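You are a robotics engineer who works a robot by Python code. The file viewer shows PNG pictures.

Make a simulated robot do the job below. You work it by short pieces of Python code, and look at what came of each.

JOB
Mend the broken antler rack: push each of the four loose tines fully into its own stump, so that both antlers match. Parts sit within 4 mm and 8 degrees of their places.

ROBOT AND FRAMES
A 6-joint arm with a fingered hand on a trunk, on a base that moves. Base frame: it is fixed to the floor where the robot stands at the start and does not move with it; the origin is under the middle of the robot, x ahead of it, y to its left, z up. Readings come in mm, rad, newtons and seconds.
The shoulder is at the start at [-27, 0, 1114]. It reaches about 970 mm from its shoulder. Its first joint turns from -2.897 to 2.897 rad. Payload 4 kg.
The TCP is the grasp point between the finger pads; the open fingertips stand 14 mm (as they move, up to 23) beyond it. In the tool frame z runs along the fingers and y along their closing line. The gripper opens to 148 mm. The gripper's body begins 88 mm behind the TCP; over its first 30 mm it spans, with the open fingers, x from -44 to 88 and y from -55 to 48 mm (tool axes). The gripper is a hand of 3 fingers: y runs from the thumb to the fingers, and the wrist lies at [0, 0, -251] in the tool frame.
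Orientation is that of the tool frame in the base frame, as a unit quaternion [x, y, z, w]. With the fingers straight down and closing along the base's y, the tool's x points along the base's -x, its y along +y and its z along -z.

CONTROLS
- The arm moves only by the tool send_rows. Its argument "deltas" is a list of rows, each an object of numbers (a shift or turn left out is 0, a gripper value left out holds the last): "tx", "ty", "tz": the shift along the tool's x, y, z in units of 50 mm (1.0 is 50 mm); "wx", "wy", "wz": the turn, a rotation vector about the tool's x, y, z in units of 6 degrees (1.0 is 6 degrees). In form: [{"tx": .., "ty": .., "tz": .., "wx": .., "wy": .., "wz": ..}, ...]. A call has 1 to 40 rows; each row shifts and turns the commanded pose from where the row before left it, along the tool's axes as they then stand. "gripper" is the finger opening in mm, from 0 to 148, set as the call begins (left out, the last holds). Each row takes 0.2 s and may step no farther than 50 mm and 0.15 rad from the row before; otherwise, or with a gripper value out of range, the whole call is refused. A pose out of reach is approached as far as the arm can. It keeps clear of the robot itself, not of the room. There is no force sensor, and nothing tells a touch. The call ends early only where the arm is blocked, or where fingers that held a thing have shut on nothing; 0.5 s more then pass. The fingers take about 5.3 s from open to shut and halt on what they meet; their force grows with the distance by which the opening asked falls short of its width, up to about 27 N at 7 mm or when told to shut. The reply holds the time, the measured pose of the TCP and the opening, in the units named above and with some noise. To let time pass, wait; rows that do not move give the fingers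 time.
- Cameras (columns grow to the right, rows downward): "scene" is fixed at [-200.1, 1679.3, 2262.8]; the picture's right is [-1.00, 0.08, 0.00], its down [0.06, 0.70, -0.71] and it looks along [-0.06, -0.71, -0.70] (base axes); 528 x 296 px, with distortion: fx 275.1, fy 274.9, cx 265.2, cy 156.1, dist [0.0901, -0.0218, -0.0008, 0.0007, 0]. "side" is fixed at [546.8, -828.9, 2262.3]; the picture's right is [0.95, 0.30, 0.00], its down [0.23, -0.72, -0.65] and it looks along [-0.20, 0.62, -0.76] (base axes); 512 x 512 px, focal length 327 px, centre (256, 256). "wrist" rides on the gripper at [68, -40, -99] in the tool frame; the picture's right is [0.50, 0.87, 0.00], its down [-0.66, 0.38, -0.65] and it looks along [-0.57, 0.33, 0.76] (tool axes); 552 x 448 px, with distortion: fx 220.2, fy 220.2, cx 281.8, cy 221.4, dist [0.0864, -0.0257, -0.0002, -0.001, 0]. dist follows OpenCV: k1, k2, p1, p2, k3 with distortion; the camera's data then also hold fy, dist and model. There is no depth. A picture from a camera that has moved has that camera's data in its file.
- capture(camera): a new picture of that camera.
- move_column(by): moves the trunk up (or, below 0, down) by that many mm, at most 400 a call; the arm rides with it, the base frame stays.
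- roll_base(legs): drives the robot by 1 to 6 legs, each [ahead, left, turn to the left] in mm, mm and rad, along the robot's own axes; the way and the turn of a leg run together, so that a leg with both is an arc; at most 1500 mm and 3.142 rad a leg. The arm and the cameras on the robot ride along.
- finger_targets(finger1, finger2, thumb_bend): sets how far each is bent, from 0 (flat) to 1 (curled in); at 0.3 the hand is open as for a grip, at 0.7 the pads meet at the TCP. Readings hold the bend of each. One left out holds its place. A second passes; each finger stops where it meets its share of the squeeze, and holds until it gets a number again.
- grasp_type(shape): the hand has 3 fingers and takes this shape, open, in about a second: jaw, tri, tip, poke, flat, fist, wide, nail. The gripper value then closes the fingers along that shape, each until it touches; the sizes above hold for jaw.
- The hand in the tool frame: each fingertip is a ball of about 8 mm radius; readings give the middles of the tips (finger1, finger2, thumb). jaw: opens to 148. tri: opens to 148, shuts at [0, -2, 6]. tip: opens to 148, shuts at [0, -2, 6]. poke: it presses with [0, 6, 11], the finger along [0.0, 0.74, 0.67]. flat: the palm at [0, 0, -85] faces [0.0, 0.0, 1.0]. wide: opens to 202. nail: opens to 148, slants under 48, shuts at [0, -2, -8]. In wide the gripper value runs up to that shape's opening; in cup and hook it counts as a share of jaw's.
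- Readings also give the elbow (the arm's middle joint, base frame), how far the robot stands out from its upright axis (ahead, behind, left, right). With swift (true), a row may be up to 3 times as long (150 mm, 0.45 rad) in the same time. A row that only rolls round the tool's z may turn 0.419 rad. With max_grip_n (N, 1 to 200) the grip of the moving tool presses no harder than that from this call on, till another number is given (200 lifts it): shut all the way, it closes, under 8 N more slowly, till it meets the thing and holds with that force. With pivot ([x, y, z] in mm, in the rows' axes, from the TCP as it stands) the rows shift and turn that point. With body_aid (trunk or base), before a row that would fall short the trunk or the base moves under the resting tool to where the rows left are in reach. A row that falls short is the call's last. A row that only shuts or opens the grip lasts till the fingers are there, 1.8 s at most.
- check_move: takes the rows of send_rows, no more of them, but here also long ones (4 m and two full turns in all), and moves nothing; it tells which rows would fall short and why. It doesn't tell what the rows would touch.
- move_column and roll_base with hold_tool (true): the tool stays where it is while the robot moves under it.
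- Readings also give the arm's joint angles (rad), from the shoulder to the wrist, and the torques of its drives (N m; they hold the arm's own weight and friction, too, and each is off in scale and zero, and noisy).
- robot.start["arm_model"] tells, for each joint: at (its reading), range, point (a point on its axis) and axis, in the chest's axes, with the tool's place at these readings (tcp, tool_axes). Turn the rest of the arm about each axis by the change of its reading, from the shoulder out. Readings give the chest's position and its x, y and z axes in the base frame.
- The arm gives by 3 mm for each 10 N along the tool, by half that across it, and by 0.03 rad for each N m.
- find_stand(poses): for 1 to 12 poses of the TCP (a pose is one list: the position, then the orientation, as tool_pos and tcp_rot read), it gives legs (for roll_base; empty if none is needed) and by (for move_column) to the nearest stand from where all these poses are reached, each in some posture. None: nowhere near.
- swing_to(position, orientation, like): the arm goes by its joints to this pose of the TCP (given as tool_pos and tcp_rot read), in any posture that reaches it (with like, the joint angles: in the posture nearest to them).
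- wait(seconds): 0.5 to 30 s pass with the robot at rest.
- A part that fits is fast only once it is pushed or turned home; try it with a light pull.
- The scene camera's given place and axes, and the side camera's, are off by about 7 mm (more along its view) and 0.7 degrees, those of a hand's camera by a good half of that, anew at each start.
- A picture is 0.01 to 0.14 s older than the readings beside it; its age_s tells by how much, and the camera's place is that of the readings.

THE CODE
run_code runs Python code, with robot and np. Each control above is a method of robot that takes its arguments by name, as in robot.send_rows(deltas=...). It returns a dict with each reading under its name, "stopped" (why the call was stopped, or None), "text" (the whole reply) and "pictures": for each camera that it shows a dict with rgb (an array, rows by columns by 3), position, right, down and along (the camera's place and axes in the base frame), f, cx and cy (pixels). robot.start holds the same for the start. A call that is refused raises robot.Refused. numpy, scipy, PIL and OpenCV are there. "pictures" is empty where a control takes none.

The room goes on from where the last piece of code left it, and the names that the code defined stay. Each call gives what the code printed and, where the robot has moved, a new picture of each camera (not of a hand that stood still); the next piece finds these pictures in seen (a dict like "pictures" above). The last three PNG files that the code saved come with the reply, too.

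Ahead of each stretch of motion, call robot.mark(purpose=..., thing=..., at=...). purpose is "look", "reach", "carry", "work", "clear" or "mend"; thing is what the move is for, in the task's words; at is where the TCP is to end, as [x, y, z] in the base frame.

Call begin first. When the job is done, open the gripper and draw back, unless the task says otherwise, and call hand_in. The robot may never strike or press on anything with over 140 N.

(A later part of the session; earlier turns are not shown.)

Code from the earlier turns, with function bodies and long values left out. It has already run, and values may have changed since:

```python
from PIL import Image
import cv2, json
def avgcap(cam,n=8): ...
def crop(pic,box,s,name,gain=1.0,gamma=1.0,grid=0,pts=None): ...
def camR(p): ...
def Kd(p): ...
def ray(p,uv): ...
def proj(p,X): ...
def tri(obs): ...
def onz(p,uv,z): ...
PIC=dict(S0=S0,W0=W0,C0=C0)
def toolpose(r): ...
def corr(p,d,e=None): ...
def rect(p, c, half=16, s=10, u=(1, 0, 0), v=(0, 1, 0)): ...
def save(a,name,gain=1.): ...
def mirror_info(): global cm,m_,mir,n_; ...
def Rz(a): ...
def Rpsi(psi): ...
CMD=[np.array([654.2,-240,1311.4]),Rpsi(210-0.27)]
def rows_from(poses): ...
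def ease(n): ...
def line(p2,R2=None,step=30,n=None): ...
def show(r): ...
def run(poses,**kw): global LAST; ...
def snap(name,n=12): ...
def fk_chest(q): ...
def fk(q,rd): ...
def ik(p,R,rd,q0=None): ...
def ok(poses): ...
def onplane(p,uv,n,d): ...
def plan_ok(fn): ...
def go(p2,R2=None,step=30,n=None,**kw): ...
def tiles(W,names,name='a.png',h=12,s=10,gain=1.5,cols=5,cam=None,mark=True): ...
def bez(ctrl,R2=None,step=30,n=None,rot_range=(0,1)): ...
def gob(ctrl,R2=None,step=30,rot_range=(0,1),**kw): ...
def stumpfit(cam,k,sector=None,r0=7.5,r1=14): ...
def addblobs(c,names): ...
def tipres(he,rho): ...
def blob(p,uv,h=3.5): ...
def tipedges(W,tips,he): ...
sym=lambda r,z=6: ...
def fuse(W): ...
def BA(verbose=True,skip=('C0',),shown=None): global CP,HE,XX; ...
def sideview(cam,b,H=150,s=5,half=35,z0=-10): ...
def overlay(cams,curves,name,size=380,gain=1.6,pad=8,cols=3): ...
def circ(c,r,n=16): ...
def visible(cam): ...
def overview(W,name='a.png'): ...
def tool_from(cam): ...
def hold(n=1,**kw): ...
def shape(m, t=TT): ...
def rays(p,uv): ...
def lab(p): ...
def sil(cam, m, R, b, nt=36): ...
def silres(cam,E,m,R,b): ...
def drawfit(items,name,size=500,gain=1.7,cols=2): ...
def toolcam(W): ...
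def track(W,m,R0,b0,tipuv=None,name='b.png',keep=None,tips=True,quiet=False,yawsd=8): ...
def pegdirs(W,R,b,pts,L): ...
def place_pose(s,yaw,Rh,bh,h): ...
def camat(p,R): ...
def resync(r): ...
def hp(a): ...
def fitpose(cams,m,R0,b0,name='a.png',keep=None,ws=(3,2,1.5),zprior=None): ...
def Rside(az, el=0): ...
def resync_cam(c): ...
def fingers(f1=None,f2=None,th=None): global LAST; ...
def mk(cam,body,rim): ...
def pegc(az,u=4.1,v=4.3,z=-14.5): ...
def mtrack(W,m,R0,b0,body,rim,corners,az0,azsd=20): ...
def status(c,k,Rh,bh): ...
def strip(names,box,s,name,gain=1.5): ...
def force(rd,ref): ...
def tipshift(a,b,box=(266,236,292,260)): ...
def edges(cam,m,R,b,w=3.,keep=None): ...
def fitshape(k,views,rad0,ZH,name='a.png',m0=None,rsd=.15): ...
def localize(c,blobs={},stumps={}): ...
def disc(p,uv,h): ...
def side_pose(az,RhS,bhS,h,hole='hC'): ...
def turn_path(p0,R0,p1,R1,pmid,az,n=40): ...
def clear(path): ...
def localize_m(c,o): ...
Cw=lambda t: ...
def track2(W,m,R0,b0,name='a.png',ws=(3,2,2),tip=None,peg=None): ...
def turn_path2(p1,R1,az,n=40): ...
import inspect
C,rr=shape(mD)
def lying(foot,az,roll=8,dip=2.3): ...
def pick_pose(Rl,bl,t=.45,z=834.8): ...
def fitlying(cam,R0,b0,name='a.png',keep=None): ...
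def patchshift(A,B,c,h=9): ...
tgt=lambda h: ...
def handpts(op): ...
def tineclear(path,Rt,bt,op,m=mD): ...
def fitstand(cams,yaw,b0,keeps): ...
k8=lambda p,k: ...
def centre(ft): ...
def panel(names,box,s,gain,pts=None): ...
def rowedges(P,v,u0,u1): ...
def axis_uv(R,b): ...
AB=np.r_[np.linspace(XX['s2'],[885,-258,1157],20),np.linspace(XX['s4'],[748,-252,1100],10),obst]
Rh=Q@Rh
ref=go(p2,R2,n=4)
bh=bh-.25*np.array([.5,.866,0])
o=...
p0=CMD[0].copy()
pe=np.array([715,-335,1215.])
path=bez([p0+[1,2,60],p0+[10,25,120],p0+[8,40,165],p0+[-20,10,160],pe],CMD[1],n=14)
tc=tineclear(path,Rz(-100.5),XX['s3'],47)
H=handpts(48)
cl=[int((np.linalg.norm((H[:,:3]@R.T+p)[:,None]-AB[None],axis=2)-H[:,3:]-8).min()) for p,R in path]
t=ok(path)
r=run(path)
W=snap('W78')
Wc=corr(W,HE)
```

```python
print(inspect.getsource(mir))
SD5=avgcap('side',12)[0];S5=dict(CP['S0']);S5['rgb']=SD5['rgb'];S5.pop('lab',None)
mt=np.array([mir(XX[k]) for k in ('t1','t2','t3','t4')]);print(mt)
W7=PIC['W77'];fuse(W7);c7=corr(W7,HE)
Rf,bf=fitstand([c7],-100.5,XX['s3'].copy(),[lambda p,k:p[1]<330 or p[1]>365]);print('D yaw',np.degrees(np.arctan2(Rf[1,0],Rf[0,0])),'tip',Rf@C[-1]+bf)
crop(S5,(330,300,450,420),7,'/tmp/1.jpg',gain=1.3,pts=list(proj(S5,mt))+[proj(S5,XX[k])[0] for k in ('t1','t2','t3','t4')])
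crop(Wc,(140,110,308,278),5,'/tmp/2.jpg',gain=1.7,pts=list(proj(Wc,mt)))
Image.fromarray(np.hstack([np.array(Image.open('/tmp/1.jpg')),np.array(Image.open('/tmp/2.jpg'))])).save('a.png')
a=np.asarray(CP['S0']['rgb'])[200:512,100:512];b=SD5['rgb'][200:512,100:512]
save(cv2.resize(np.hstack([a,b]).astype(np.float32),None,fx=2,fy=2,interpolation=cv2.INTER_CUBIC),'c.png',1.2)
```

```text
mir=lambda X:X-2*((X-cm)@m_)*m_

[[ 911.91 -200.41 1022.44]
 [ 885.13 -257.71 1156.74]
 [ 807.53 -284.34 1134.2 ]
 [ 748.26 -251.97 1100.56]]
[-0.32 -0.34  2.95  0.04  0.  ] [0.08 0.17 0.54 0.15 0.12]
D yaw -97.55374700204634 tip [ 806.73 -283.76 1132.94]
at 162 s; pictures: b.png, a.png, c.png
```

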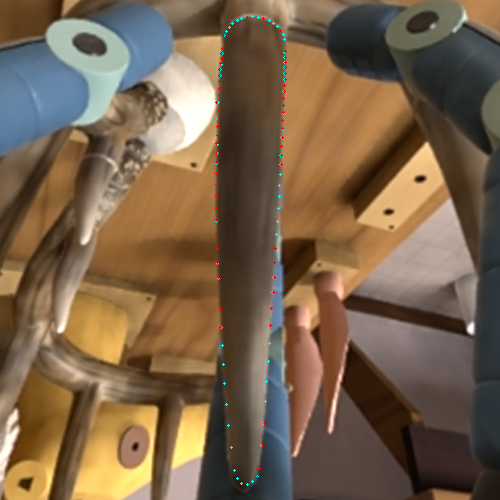

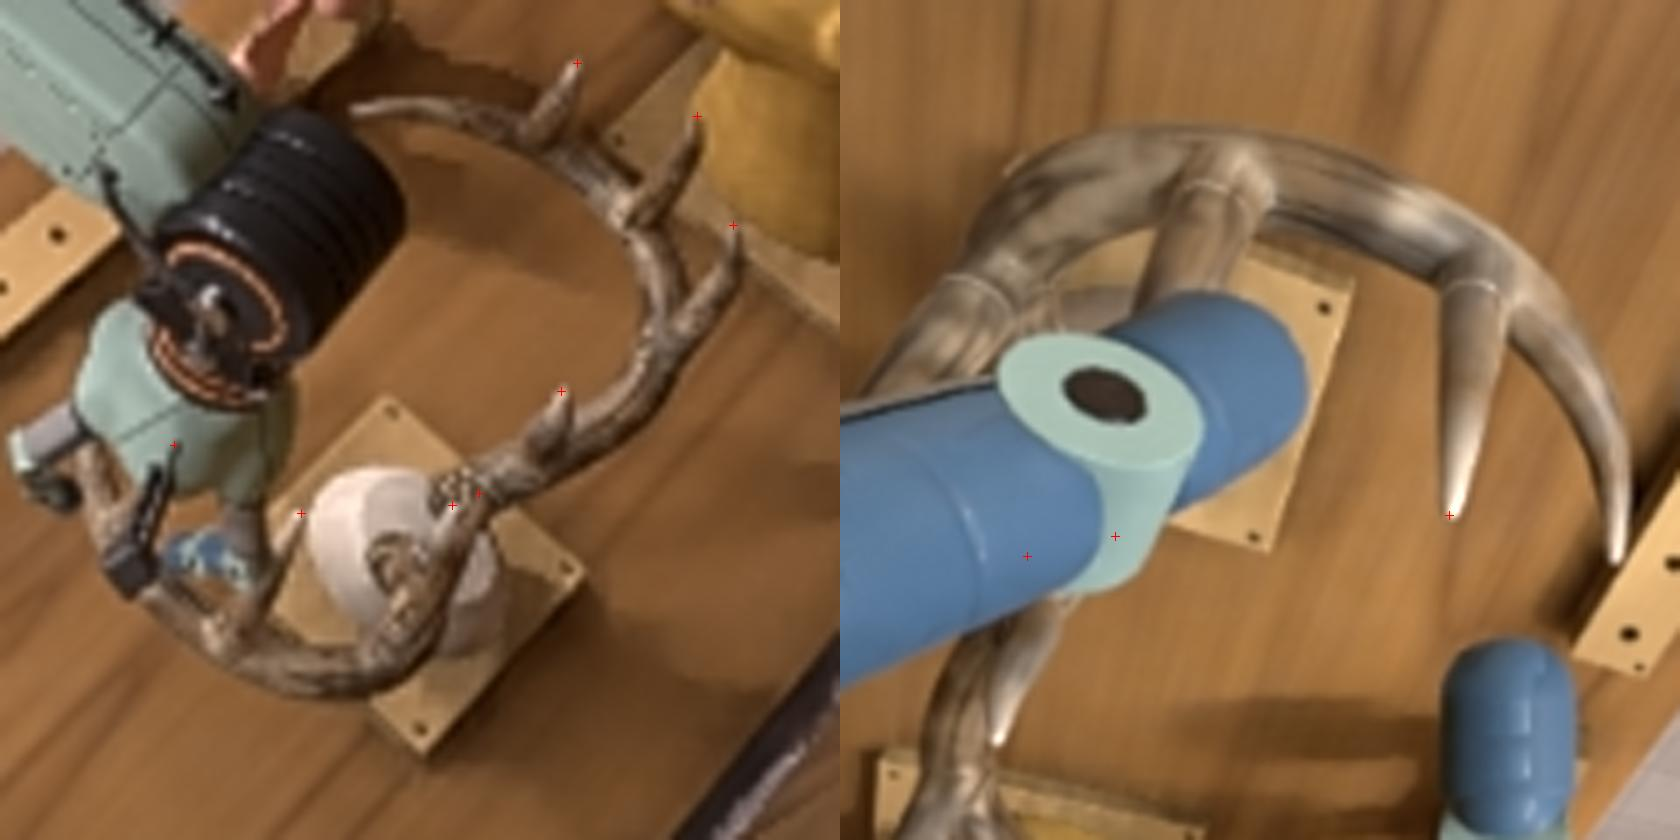

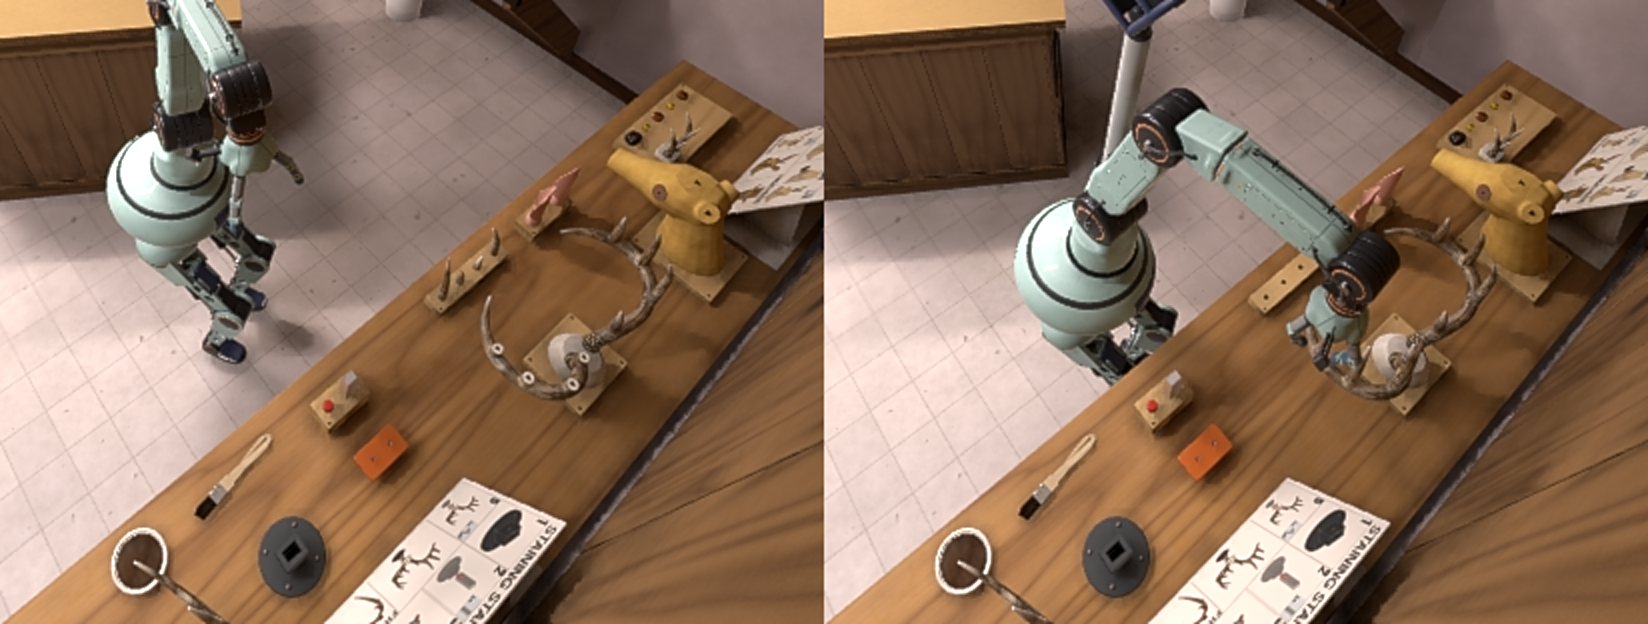

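Request:
hand_in()

```text
Handed in.
```

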